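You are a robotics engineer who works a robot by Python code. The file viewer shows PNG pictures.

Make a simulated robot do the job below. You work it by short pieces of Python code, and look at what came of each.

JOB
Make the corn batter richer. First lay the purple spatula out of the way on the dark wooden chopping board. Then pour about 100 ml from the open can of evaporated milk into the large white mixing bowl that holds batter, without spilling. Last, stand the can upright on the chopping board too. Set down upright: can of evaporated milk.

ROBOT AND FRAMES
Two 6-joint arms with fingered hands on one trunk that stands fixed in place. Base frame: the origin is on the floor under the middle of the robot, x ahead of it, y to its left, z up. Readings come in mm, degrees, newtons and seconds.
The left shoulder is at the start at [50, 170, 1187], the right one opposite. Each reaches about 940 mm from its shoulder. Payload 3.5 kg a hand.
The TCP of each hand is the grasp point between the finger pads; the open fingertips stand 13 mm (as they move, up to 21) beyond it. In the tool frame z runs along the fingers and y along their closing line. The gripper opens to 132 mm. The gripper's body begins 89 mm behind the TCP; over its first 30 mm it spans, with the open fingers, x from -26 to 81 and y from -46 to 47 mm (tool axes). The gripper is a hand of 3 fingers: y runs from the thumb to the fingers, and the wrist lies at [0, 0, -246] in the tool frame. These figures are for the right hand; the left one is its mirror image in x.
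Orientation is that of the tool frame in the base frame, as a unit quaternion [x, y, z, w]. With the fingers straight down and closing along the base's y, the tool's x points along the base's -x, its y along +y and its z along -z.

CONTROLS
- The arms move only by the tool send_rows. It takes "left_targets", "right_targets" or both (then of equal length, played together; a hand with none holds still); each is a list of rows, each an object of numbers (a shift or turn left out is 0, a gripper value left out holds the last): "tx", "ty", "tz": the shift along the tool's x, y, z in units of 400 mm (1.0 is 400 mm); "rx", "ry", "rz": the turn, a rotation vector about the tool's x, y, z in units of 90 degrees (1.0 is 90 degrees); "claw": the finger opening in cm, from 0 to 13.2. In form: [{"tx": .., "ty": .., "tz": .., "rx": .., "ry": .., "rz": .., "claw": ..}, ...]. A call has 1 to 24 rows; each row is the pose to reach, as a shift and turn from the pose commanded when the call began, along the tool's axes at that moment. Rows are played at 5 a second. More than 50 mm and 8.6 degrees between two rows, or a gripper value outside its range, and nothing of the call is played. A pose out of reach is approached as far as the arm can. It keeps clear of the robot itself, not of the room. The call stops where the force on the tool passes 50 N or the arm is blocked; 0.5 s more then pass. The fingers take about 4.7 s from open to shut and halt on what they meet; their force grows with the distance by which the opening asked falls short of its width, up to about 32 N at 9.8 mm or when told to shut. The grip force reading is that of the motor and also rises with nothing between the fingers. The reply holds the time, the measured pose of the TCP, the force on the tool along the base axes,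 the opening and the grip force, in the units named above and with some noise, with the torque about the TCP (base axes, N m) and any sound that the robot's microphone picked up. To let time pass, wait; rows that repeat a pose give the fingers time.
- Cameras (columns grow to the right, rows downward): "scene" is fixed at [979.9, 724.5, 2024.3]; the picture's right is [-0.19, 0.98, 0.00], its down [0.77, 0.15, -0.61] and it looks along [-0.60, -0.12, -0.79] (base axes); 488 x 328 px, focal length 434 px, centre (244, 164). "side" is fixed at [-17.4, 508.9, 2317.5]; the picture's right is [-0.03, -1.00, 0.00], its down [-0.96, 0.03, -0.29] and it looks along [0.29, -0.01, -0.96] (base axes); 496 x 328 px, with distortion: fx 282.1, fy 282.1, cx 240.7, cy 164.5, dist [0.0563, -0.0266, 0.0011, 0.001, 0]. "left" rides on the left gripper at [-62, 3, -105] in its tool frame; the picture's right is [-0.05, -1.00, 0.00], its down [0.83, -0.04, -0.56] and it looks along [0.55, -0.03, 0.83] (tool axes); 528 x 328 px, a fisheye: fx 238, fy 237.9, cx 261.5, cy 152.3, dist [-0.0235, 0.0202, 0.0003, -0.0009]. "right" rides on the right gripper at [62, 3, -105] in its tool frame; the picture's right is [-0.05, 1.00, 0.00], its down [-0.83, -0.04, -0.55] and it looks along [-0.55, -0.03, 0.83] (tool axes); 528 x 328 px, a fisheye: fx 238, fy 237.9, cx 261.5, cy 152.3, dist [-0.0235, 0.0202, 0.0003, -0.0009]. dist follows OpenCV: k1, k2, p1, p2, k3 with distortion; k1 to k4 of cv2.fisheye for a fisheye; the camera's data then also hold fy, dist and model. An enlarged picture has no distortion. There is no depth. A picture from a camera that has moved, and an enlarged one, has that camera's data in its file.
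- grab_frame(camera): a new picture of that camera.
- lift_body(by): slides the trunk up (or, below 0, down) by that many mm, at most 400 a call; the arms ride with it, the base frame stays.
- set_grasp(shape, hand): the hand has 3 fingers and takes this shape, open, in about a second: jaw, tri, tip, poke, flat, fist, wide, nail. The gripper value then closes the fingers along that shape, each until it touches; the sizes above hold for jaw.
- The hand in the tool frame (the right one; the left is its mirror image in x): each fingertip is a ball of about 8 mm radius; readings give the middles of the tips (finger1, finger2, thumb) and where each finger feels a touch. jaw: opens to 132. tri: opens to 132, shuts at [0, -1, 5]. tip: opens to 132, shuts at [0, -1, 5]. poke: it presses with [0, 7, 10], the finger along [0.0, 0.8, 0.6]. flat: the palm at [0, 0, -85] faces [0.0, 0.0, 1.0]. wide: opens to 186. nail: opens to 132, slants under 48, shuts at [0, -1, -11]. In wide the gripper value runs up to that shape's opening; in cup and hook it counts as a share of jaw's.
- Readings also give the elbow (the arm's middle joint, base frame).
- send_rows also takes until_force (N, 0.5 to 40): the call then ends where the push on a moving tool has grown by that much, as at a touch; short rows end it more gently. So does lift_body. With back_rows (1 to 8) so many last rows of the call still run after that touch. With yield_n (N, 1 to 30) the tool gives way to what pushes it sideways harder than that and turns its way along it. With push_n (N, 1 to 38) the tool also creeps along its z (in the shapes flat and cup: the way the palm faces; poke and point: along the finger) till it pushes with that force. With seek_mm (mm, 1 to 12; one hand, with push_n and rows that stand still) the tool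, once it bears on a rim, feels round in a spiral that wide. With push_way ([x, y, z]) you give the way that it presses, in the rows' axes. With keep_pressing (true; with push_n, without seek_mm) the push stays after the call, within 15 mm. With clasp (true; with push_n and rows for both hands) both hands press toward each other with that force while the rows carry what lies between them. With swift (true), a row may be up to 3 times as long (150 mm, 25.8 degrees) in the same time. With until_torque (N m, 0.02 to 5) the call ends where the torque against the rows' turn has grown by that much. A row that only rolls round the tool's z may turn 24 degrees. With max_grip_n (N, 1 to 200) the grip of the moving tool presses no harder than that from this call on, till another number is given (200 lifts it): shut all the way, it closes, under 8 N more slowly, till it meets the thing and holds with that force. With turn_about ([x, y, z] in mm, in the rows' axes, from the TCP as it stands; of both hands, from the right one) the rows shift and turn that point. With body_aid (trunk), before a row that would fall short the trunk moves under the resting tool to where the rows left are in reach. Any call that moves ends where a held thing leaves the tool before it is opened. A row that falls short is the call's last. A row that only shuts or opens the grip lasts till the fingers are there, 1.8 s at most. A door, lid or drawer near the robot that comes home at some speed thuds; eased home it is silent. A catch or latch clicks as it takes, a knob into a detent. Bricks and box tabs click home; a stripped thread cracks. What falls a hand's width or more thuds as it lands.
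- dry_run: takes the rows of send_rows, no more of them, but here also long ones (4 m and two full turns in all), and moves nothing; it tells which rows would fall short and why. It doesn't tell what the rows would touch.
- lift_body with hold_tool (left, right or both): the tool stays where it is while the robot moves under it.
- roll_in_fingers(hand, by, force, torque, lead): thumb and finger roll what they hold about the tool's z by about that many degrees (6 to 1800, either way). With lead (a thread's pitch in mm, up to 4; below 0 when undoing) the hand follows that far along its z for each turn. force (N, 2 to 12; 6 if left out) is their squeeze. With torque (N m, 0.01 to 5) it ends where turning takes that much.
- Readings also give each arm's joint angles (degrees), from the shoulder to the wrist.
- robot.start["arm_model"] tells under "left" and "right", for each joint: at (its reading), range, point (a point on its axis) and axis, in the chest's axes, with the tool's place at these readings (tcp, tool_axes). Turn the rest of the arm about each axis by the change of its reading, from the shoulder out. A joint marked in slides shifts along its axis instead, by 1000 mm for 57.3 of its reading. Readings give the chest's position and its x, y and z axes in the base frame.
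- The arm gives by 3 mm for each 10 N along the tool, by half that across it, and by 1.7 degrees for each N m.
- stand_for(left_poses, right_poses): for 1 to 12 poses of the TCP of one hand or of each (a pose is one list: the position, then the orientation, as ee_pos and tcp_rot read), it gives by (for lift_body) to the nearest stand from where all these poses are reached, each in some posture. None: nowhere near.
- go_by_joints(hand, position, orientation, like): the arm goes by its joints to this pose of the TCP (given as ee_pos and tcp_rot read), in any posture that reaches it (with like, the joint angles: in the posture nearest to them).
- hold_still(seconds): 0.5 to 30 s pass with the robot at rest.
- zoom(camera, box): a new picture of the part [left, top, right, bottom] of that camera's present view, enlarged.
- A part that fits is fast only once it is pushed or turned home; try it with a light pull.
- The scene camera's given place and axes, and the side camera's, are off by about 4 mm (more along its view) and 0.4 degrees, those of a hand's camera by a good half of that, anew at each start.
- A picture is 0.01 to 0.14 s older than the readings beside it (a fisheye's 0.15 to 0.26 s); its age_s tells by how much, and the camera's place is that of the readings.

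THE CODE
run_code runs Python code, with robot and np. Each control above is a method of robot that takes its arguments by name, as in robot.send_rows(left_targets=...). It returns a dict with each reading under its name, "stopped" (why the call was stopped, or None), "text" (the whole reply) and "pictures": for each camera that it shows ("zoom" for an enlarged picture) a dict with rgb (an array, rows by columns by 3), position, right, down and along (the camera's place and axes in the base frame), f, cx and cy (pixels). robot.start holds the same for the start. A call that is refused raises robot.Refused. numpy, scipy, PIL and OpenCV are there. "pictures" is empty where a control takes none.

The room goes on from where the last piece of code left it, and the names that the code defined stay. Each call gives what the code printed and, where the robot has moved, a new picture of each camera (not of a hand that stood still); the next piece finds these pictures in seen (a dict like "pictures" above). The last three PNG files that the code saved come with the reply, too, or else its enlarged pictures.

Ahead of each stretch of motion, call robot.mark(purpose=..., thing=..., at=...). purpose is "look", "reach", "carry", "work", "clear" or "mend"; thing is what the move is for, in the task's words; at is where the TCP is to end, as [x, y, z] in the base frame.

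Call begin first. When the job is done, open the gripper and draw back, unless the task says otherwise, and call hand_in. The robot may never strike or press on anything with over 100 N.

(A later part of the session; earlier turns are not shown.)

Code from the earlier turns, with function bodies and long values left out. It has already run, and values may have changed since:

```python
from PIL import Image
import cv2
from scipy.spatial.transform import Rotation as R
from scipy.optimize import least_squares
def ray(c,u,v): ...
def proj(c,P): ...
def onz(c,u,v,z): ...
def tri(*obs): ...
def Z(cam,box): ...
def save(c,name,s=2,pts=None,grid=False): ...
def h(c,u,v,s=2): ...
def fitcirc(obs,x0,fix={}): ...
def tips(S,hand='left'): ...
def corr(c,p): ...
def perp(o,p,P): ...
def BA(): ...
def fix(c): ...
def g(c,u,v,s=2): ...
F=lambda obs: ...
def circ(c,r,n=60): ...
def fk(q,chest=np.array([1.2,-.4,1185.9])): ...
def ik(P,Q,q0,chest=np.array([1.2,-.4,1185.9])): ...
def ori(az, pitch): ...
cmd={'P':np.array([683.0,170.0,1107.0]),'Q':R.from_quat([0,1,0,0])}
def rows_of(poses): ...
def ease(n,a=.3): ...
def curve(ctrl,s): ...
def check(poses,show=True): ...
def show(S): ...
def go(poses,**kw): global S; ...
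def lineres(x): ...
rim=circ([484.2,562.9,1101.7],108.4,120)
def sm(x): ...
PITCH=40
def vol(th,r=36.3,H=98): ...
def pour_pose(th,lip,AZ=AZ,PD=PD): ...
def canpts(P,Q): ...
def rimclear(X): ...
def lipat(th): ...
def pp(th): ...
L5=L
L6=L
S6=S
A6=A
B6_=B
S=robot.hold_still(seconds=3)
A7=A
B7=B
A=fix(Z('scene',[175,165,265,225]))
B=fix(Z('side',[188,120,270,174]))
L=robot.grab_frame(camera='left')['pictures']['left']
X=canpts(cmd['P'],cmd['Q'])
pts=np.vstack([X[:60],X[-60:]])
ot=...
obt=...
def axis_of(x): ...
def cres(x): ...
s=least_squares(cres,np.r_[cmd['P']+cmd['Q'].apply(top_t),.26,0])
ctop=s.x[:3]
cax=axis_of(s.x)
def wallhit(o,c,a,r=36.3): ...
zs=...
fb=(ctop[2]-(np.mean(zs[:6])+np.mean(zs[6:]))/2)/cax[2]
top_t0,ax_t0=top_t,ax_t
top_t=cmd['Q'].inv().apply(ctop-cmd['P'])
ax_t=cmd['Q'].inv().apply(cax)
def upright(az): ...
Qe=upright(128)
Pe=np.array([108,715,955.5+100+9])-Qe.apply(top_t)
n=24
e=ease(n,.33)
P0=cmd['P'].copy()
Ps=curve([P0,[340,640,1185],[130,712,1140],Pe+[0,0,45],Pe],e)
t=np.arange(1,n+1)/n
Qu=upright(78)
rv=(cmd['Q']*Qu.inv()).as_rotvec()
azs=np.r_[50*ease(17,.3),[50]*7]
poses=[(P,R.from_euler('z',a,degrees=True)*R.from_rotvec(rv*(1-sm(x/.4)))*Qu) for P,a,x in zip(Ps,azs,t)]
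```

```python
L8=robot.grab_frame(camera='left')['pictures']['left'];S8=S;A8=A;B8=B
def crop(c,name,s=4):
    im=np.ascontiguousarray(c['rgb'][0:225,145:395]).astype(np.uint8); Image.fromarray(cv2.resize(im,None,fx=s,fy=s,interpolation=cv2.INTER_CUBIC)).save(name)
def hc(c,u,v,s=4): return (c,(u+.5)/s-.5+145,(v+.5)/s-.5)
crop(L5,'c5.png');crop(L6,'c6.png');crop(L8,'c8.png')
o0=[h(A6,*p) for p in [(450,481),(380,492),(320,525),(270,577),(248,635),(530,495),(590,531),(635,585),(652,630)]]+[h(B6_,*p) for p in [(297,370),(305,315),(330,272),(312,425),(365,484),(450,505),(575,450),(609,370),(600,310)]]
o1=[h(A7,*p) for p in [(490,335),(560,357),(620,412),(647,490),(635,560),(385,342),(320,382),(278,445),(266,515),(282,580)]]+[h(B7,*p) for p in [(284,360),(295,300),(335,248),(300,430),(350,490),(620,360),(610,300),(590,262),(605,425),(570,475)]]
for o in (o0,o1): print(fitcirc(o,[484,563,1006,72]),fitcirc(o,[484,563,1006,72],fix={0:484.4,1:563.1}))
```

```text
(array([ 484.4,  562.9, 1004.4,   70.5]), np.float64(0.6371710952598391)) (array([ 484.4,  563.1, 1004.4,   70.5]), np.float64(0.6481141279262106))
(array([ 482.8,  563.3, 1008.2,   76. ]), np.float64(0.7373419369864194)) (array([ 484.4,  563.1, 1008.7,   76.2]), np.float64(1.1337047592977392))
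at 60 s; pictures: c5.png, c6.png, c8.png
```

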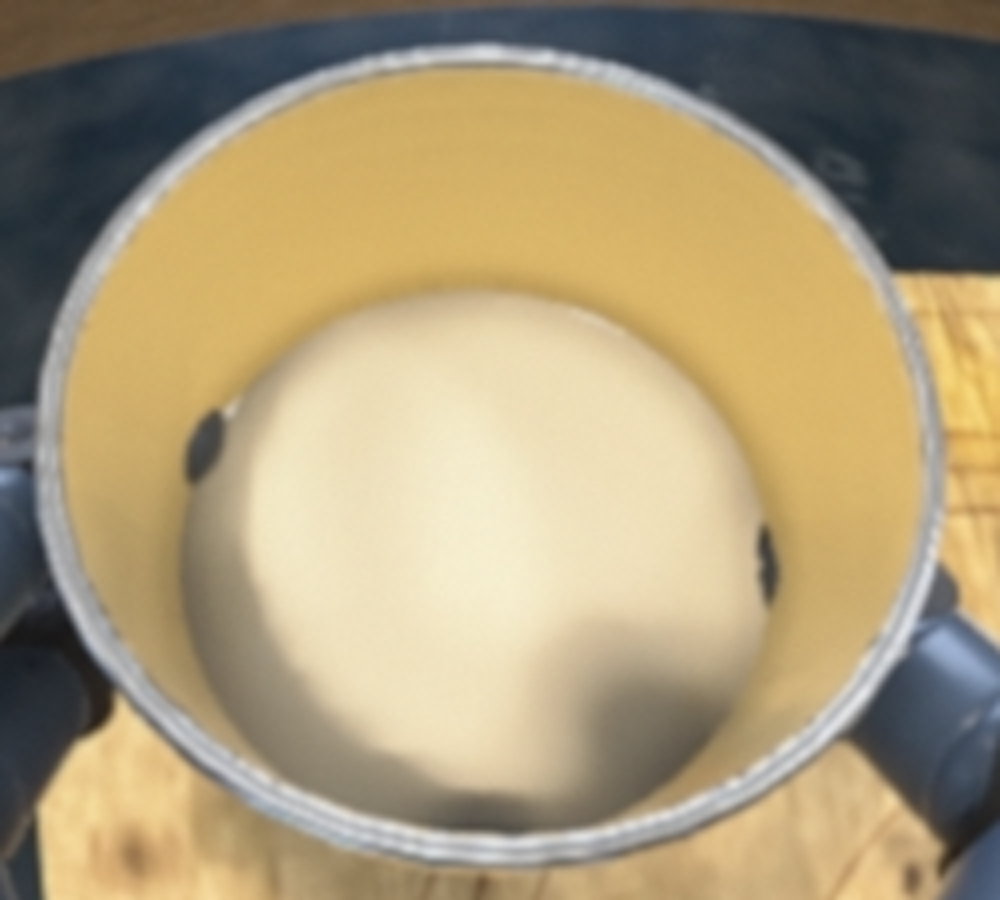

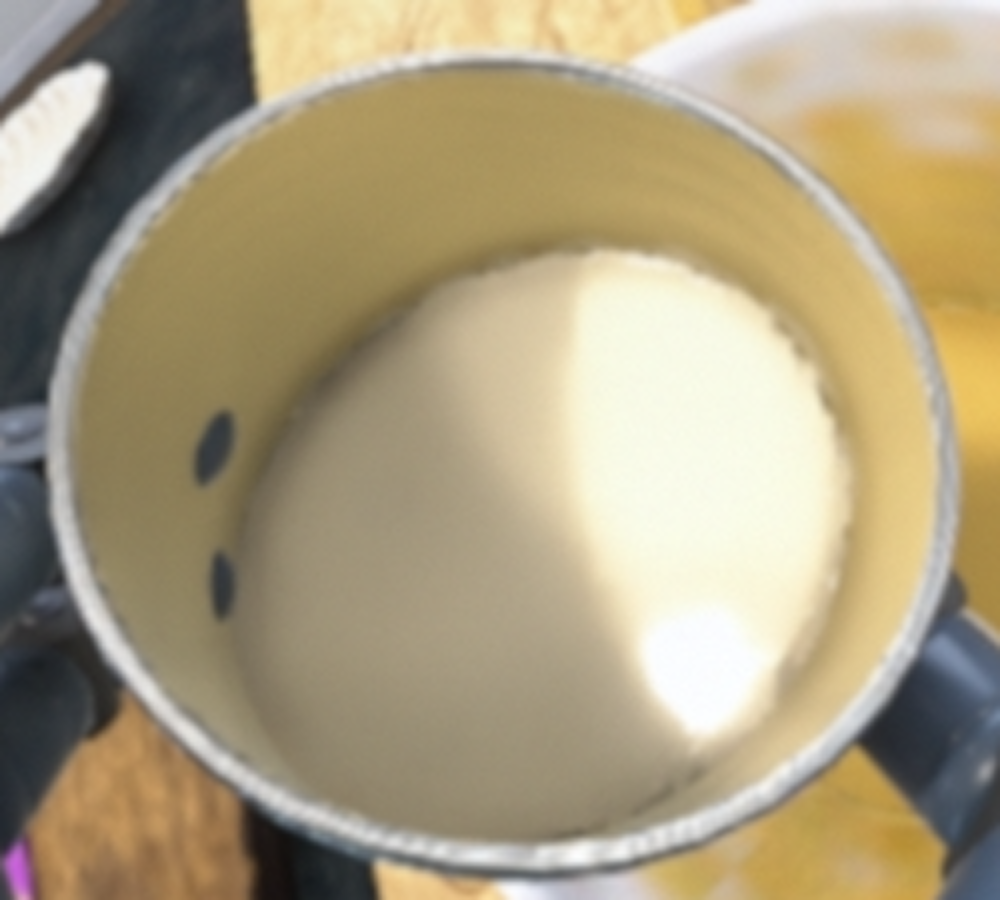

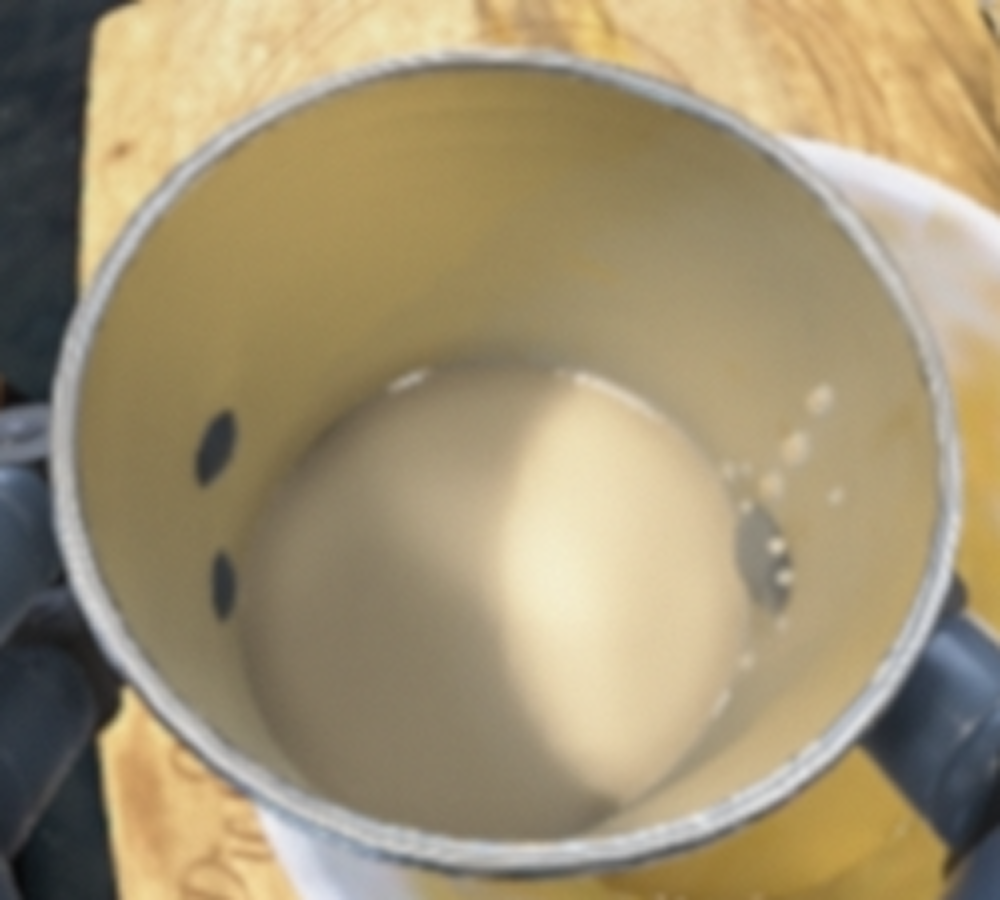

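```python
def level(L,rimp,milkp,a0,r=36.3):
    ro=[hc(L,*p) for p in rimp]; mo=[hc(L,*p) for p in milkp]
    def res(x):
        a=axis_of(x); c=x[:3]; out=[]
        for o in ro:
            O,d=ray(*o); X=O+d*((c-O)@a)/(d@a); out.append((np.linalg.norm(X-c)-38.3)/.25)
        for o in mo:
            X=onz(*o,x[5])-c; out.append((np.linalg.norm(X-(X@a)*a)-r)/.5)
        return np.r_[out,(a-a0)/.015]
    O,d=ray(*hc(L,500,400)); c0=O+d*75
    s=least_squares(res,np.r_[c0,a0[:2]/a0[2],c0[2]-50]); a=axis_of(s.x)
    return round((s.x[2]-s.x[5])/a[2],1), round(np.degrees(np.arccos(a[2])),1), round(np.std(s.fun),2), a*1000
r5=level(L5,[(490,42),(700,90),(870,230),(944,470),(900,665),(750,805),(500,869),(250,806),(100,665),(36,460),(90,260),(260,100)],[(480,289),(580,310),(680,375),(745,465),(770,630),(725,720),(650,795),(380,305),(280,365),(182,560),(205,675),(260,755)],np.array([0,0,1.]))
a6=R.from_quat(S6['left_tcp_rot']).apply(ax_t)
r6=level(L6,[(500,51),(710,100),(880,240),(959,480),(912,670),(760,815),(510,877),(260,812),(110,670),(47,460),(100,265),(270,105)],[(600,246),(700,270),(790,335),(850,480),(825,620),(770,710),(690,780),(480,270),(380,335),(290,420),(240,540),(245,680)],a6)
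r8=level(L8,[(500,47),(710,96),(880,235),(962,480),(915,672),(760,815),(510,876),(260,808),(112,668),(51,460),(105,262),(270,103)],[(500,362),(600,378),(680,430),(732,510),(748,620),(718,705),(660,775),(408,380),(330,430),(270,500),(240,610),(265,720)],cax)
print(r5,r6,r8); Ar=np.pi*36.3**2/1000; print((r8[0]-r5[0])*Ar,(r8[0]-r6[0])*Ar)
```

```text
(np.float64(42.6), np.float64(2.0), np.float64(1.07), array([-21.1, -27.8, 999.4])) (np.float64(43.0), np.float64(34.6), np.float64(0.79), array([566.6,  43.1, 822.9])) (np.float64(64.5), np.float64(14.1), np.float64(0.78), array([242.8,  -6.8, 970.1]))
90.65823039922127 89.00237230973778
at 60 s; pictures: none, as the robot has not moved
```

```python
top_t1,ax_t1=top_t,ax_t
top_t,ax_t=top_t0,ax_t0
ee=ease(12,.4); up=[(pp(15+50.5*x)[0]+[0,0,4*(1-x)],pp(15+50.5*x)[1]) for x in ee]
ee=ease(11,.4); dn=[(pp(65.5-50.5*x)[0]+[0,0,10*x],pp(65.5-50.5*x)[1]) for x in ee]
top_t,ax_t=top_t1,ax_t1
robot.mark(purpose='work',thing='can of evaporated milk',at=[float(v) for v in up[-1][0]])
go(up)
S=robot.hold_still(seconds=3); print(S['left_mean force'])
robot.mark(purpose='work',thing='can of evaporated milk',at=[float(v) for v in dn[-1][0]])
go(dn)
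S=robot.hold_still(seconds=1.5); print(S['left_mean force'])
A=fix(Z('scene',[175,165,265,225]));B=fix(Z('side',[188,120,270,174]));L9=robot.grab_frame(camera='left')['pictures']['left']
save(A,'a.png');save(B,'b.png');crop(L9,'c9.png')
```

```text
{'stopped': None, 't': 62.8, 'left_ee_pos': [433.5, 556.8, 1163.1], 'left_tcp_rot': [-0.359, 0.787, 0.484, -0.136], 'left_ft_force': [0.2, -0.6, -2.5], 'left_torque': [-0.02, 0.01, -0.02], 'left_finger_gap': 65.1, 'left_finger_force': 16.2, 'left_shape': 'jaw', 'left_fingertips': [[-12.0, 36.0, 4.6], [12.6, 38.4, 5.1], [-0.2, -44.8, 4.0]], 'left_touch': [[-10.5, 31.4, 3.0], [10.7, 33.1, 4.8], [-0.2, -39.3, 4.3]], 'left_joint angles': [23.2, 99.9, 0.0, 8.9, -61.8, -109.6, 98.4], 'left_elbow': [479.8, 352.5, 1271.1], "left joints allow a turn about the tool's z of": [270.0, -70.0], 'chest position': [0.5, 0.4, 1185.8]}
[0.05, -0.19, -1.7]
{'stopped': None, 't': 68.3, 'left_ee_pos': [442.3, 558.9, 1177.1], 'left_tcp_rot': [-0.535, 0.744, 0.328, 0.228], 'left_ft_force': [0.0, 0.1, -1.9], 'left_torque': [0.02, -0.01, 0.02], 'left_finger_gap': 65.1, 'left_finger_force': 16.0, 'left_shape': 'jaw', 'left_fingertips': [[-12.0, 36.0, 4.6], [12.6, 38.4, 5.1], [-0.2, -44.8, 4.0]], 'left_touch': [[-10.3, 31.9, 3.2], [11.0, 32.7, 5.1], [-0.4, -38.9, 3.9]], 'left_joint angles': [27.8, 109.6, 0.0, 3.0, -41.0, -85.1, 128.0], 'left_elbow': [360.9, 332.3, 1308.5], "left joints allow a turn about the tool's z of": [300.0, -40.0], 'chest position': [0.4, 0.4, 1185.8]}
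[0.07, -0.04, -1.86]
at 70 s; pictures: scene, left, side, a.png, b.png, c9.png
```

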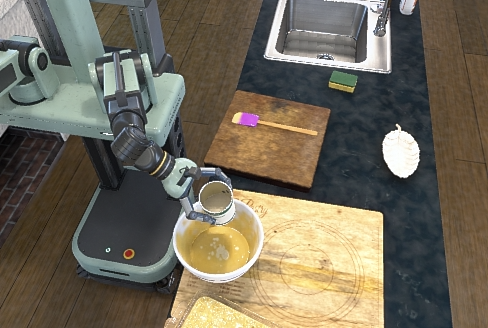

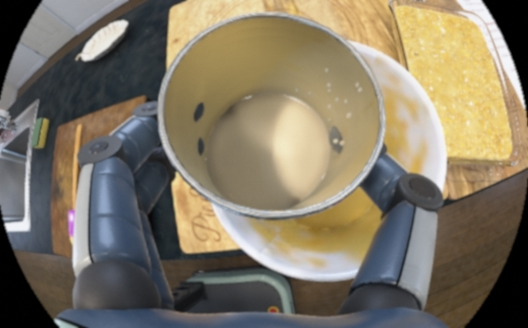

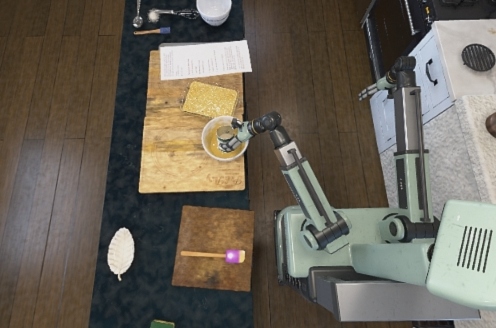

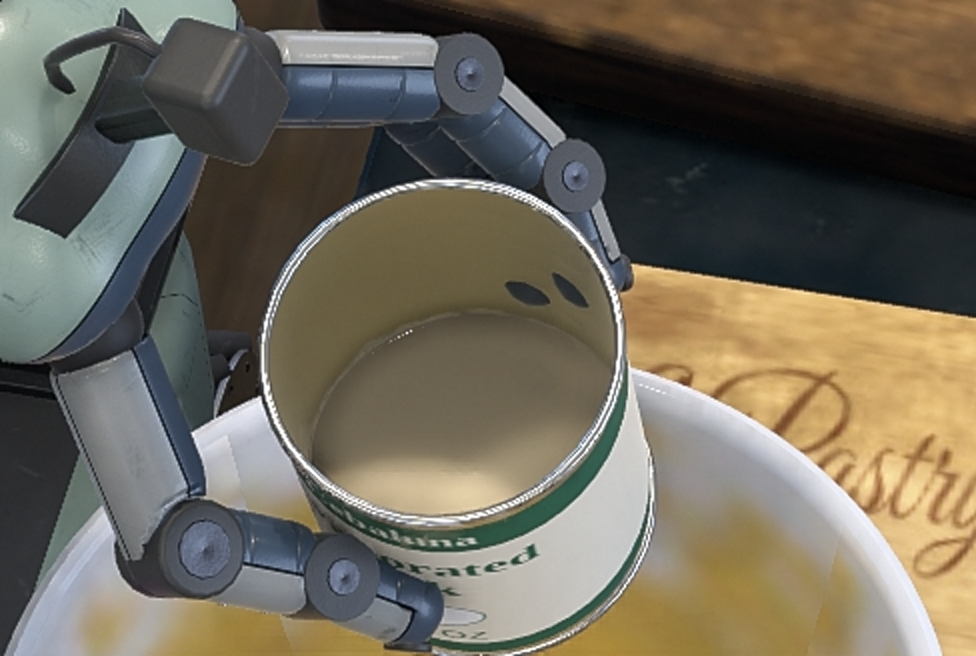

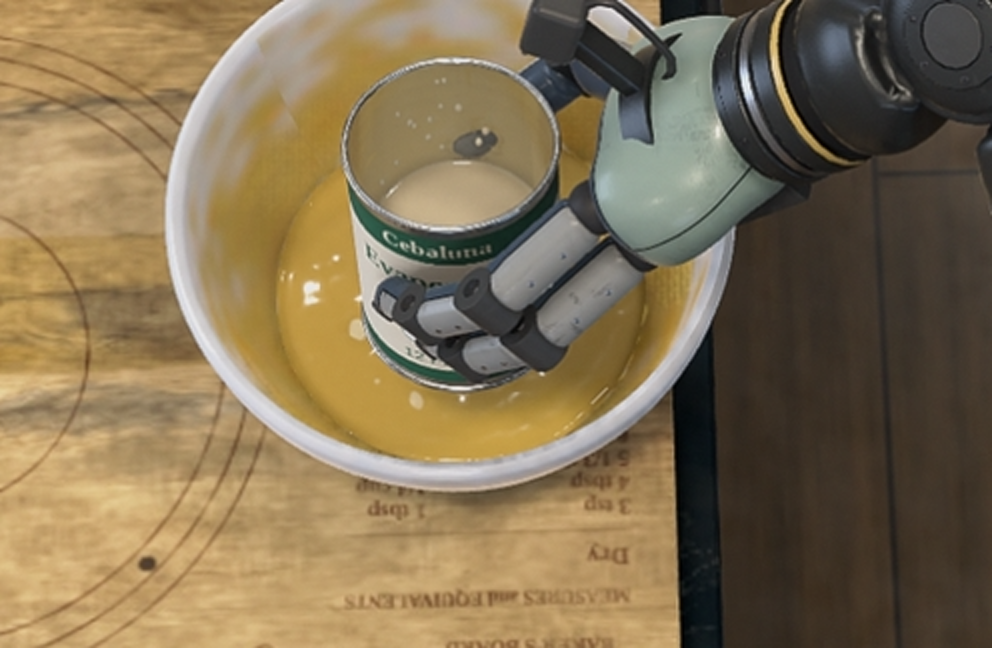

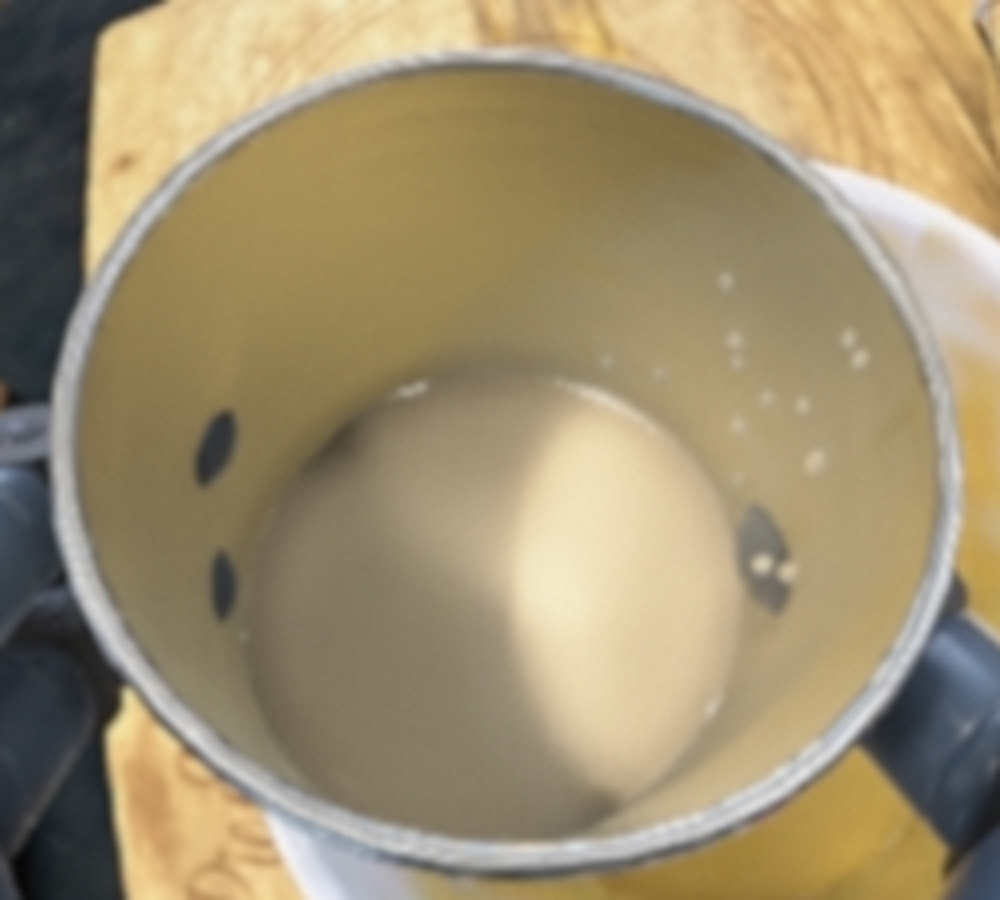

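```python
r9=level(L9,[(500,47),(710,96),(880,235),(962,480),(915,672),(760,815),(510,876),(260,808),(112,668),(51,460),(105,262),(270,103)],[(500,371),(600,390),(675,438),(726,515),(741,620),(713,708),(655,775),(410,389),(332,438),(274,505),(245,615),(268,720)],cax)
print(r9,(r9[0]-r5[0])*Ar)
Qe=upright(128); Pe=np.array([108,715,955.5+100+8])-Qe.apply(top_t)
n=24;e=ease(n,.33);P0=cmd['P'].copy()
Ps=curve([P0,[340,640,1194],[130,712,1140],Pe+[0,0,45],Pe],e)
Qu=upright(78); rv=(cmd['Q']*Qu.inv()).as_rotvec()
poses=[(P,R.from_euler('z',a,degrees=True)*R.from_rotvec(rv*(1-sm(x/.4)))*Qu) for P,a,x in zip(Ps,azs,t)]
print([round(rimclear(canpts(*p))) for p in poses])
d=robot.dry_run(left_targets=rows_of(poses))['text']; print(d)
if 'every row is in reach' in d:
    robot.mark(purpose='carry',thing='can of evaporated milk',at=[float(v) for v in Pe-[0,0,9]])
    go(poses)
    if not S['stopped']:
        P=cmd['P'].copy();Q=cmd['Q']
        go([(P-[0,0,1.7*i],Q) for i in range(1,12)],until_force=3)
    A=fix(Z('scene',[225,100,345,190]));B=fix(Z('side',[160,195,250,260]));L=robot.grab_frame(camera='left')['pictures']['left']
    pts=np.vstack([circ([108,715,957.5],38.7),circ([108,715,1055.3],38.3)])
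    save(A,'a.png',pts=pts);save(B,'b.png',pts=pts);save(L,'l.png')
```

```text
(np.float64(67.7), np.float64(14.1), np.float64(0.79), array([244.2, -10.8, 969.7])) 103.90509511508922
[31, 30, 27, 24, 22, 22, 23, 26, 44, 67, 92, 118, 145, 171, 197, 221, 241, 251, 255, 258, 260, 261, 261, 262]
every row is in reach
left fingertips at the last pose, as now bent (base frame): [[69.0, 702.0, 1022.0], [77.0, 688.0, 1004.0], [138.0, 745.0, 1013.0]]
{'stopped': None, 't': 75.7, 'left_ee_pos': [103.1, 713.8, 1015.3], 'left_tcp_rot': [0.819, -0.402, -0.369, -0.18], 'left_ft_force': [0.2, -0.6, -1.6], 'left_torque': [-0.02, -0.03, -0.01], 'left_finger_gap': 65.0, 'left_finger_force': 16.3, 'left_shape': 'jaw', 'left_fingertips': [[-12.0, 36.0, 4.6], [12.6, 38.4, 5.1], [-0.2, -44.8, 4.0]], 'left_touch': [[-9.9, 30.4, 2.9], [11.2, 32.6, 4.6], [-0.2, -38.6, 4.0]], 'left_joint angles': [67.3, 89.1, 0.0, 0.7, -44.8, -67.9, 160.0], 'left_elbow': [178.9, 475.3, 1182.4], "left joints allow a turn about the tool's z of": [330.0, -10.0], 'chest position': [-0.0, 0.6, 1185.8]}
{'stopped': "stopped in row 7 (left hand): the force on the tool changed by as much as was asked; the commanded pose now lies on the row's line, as far along as the tool got", 't': 77.6, 'left_ee_pos': [103.6, 713.8, 1009.2], 'left_tcp_rot': [0.819, -0.402, -0.369, -0.18], 'left_ft_force': [0.3, -1.1, -0.3], 'left_torque': [0.03, -0.03, -0.01], 'left_finger_gap': 64.7, 'left_finger_force': 15.7, 'left_shape': 'jaw', 'left_fingertips': [[-12.1, 37.4, 5.2], [12.6, 38.4, 5.1], [-0.2, -44.8, 4.0]], 'left_touch': [[-9.8, 30.6, 3.3], [10.8, 32.5, 5.4], [0.4, -38.4, 4.1]], 'left_joint angles': [67.3, 88.2, 0.0, 0.7, -45.0, -67.1, 160.8], 'left_elbow': [178.7, 476.8, 1175.3], "left joints allow a turn about the tool's z of":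 [330.0, -10.0], 'chest position': [-0.0, 0.4, 1185.8]}
at 78 s; pictures: scene, left, side, a.png, b.png, l.png
```

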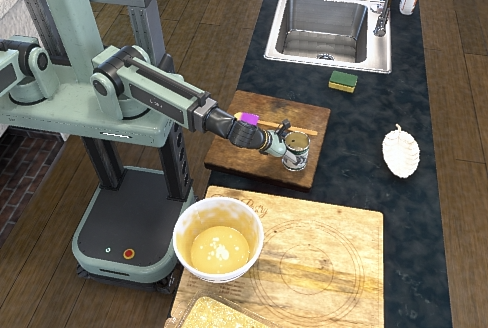

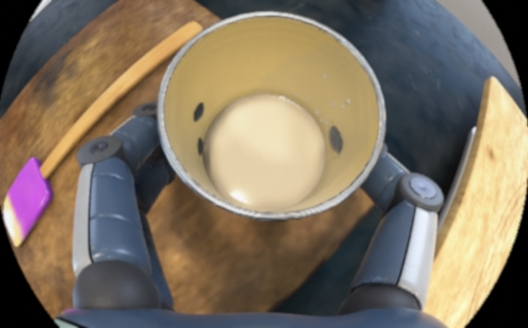

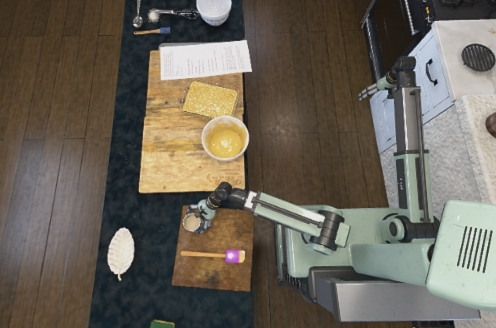

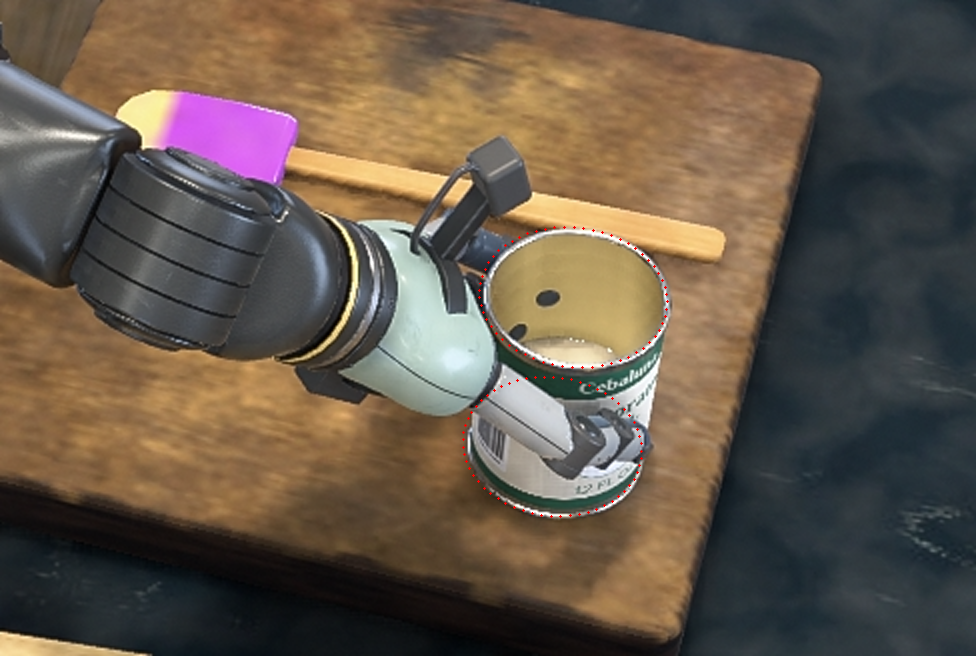

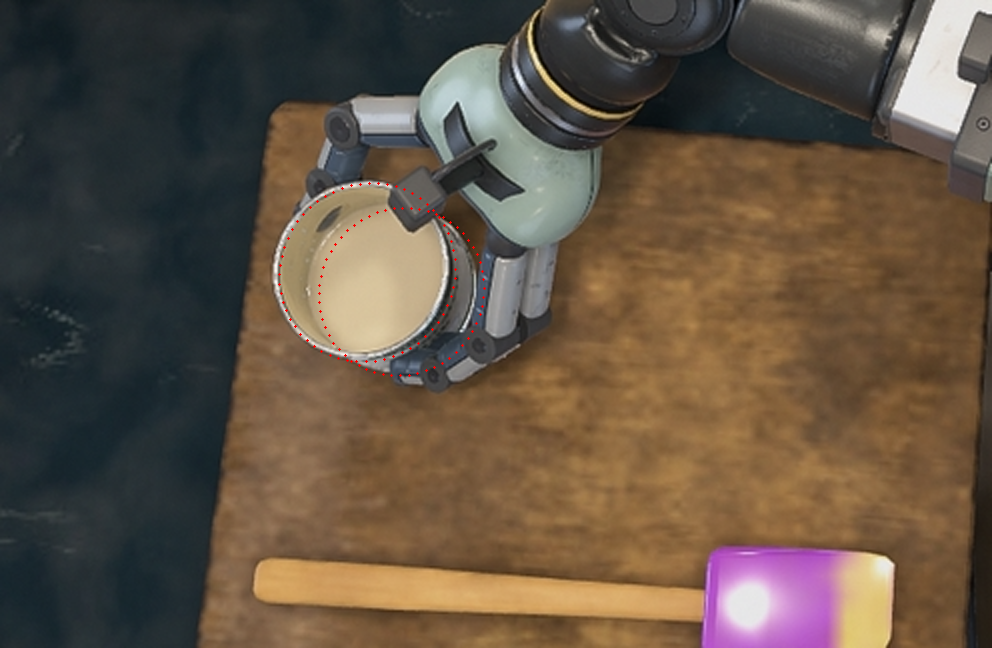

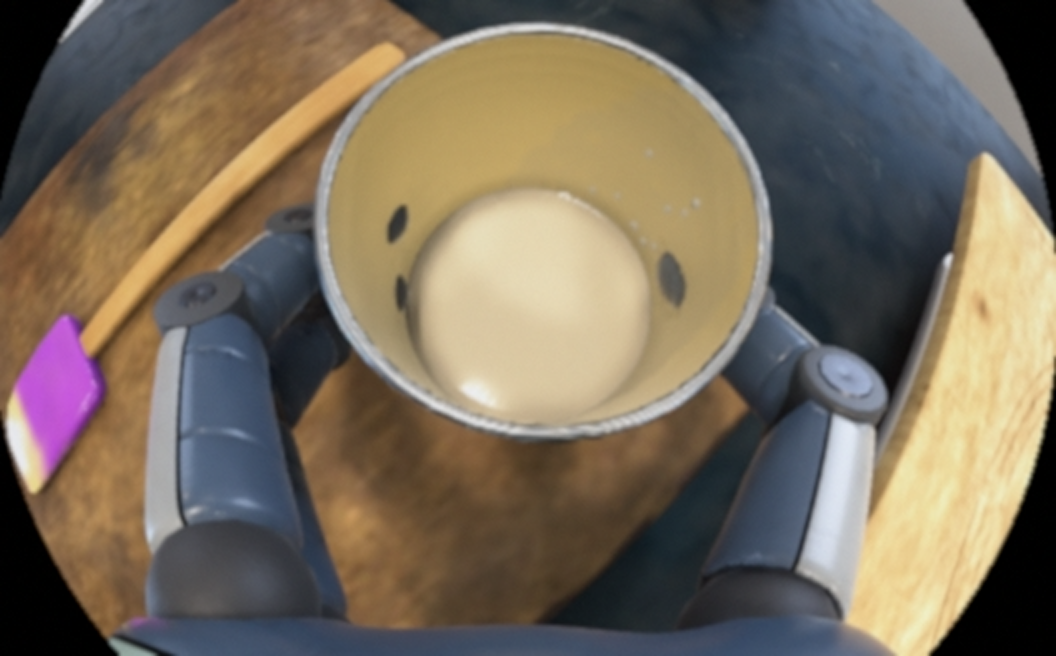

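```python
P0=cmd['P'].copy();Q=cmd['Q']; bk=-np.array([np.cos(np.radians(128)),np.sin(np.radians(128)),0])
Pe=P0+bk*60+[22,14,150]
poses=[(P,Q) for P in curve([P0,P0+bk*18+[0,0,95],Pe],ease(11,.4))]
d=robot.dry_run(left_targets=rows_of(poses))['text']; print(d)
if 'every row is in reach' in d:
    robot.mark(purpose='clear',thing='can of evaporated milk',at=[float(v) for v in Pe])
    go([(P0,Q,11.0)])
    if S['left_finger_gap']>100: go(poses)
A=fix(Z('scene',[160,170,400,328]));B=fix(Z('side',[110,70,300,300]));B2_=fix(Z('side',[150,195,290,300]))
save(A,'a.png',pts=rim);save(B,'b.png',s=3);save(B2_,'b2.png',pts=pts)
```

```text
every row is in reach
left fingertips at the last pose, as now bent (base frame): [[127.0, 668.0, 1164.0], [136.0, 655.0, 1146.0], [197.0, 712.0, 1155.0]]
{'stopped': None, 't': 79.0, 'left_ee_pos': [103.5, 714.1, 1009.0], 'left_tcp_rot': [0.819, -0.402, -0.369, -0.18], 'left_ft_force': [0.1, 0.3, 0.8], 'left_mean force': [0.12, -0.37, 0.27], 'left_torque': [0.0, -0.01, 0.0], 'left_finger_gap': 110.1, 'left_finger_force': 0.1, 'left_shape': 'jaw', 'left_fingertips': [[-11.9, 62.7, 6.5], [12.2, 63.2, 6.3], [0.3, -65.2, 4.1]], 'left_joint angles': [67.3, 88.2, 0.0, 0.7, -45.0, -67.2, 160.7], 'left_elbow': [178.7, 476.8, 1175.3], "left joints allow a turn about the tool's z of": [330.0, -10.0], 'chest position': [-0.0, 0.5, 1185.8]}
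{'stopped': None, 't': 81.6, 'left_ee_pos': [163.0, 682.3, 1159.0], 'left_tcp_rot': [0.819, -0.402, -0.369, -0.18], 'left_ft_force': [-0.5, -0.1, -0.7], 'left_torque': [0.02, 0.04, -0.02], 'left_finger_gap': 110.2, 'left_finger_force': 0.1, 'left_shape': 'jaw', 'left_fingertips': [[-11.9, 62.7, 6.5], [12.2, 63.2, 6.3], [0.3, -65.2, 4.1]], 'left_joint angles': [58.3, 107.7, 0.0, 1.8, -44.6, -87.3, 153.2], 'left_elbow': [226.0, 452.0, 1295.1], "left joints allow a turn about the tool's z of": [320.0, -10.0], 'chest position': [-0.0, 0.4, 1185.8]}
at 82 s; pictures: scene, left, side, a.png, b.png, b2.png
```

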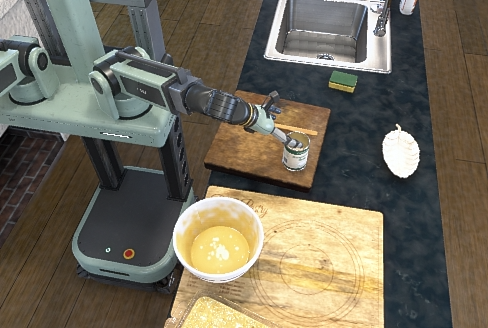

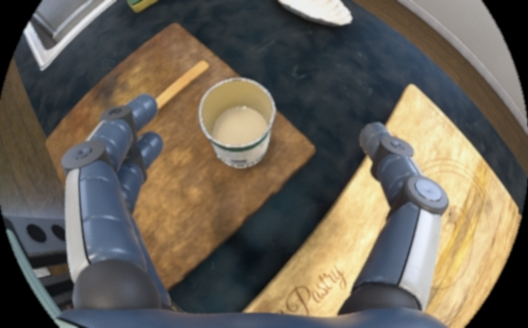

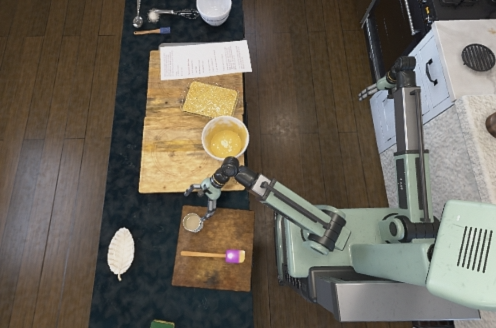

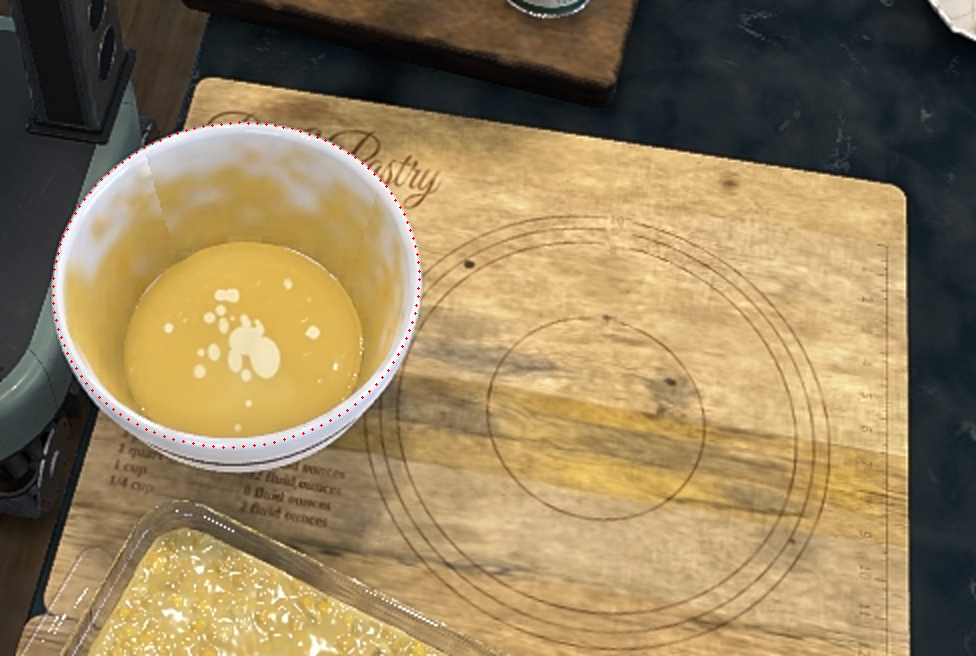

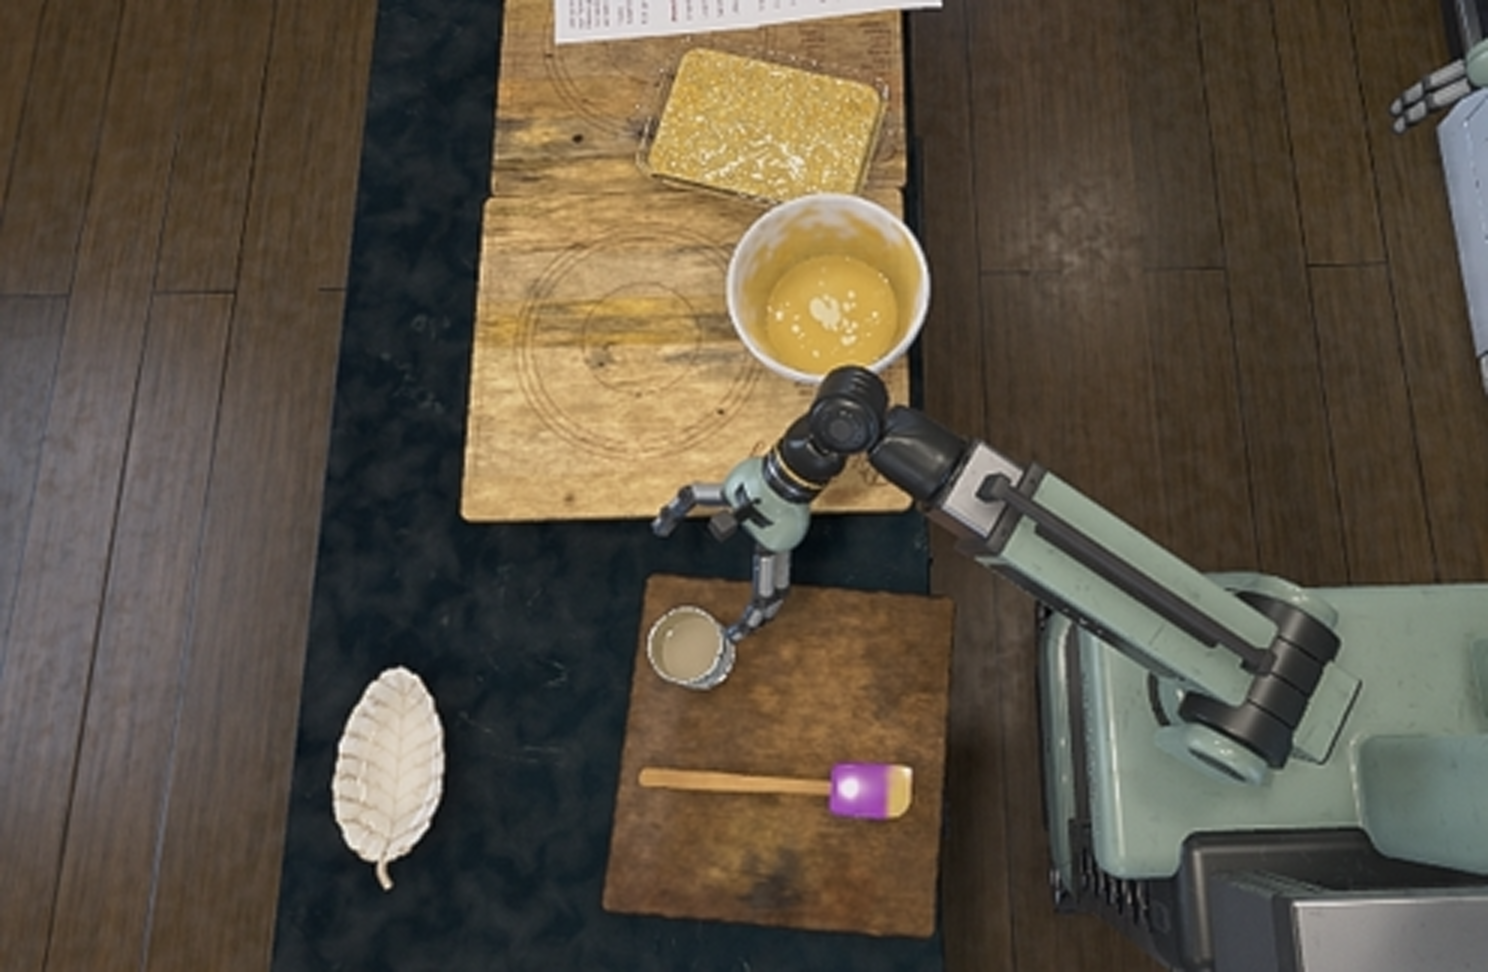

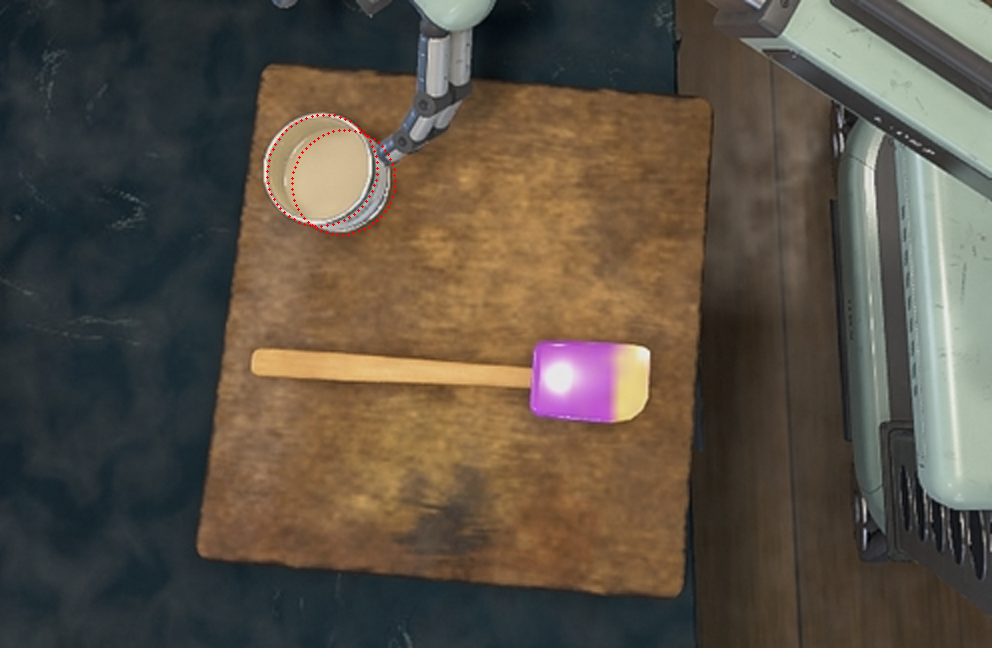

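Request:
hand_in()

```text
Handed in.
```

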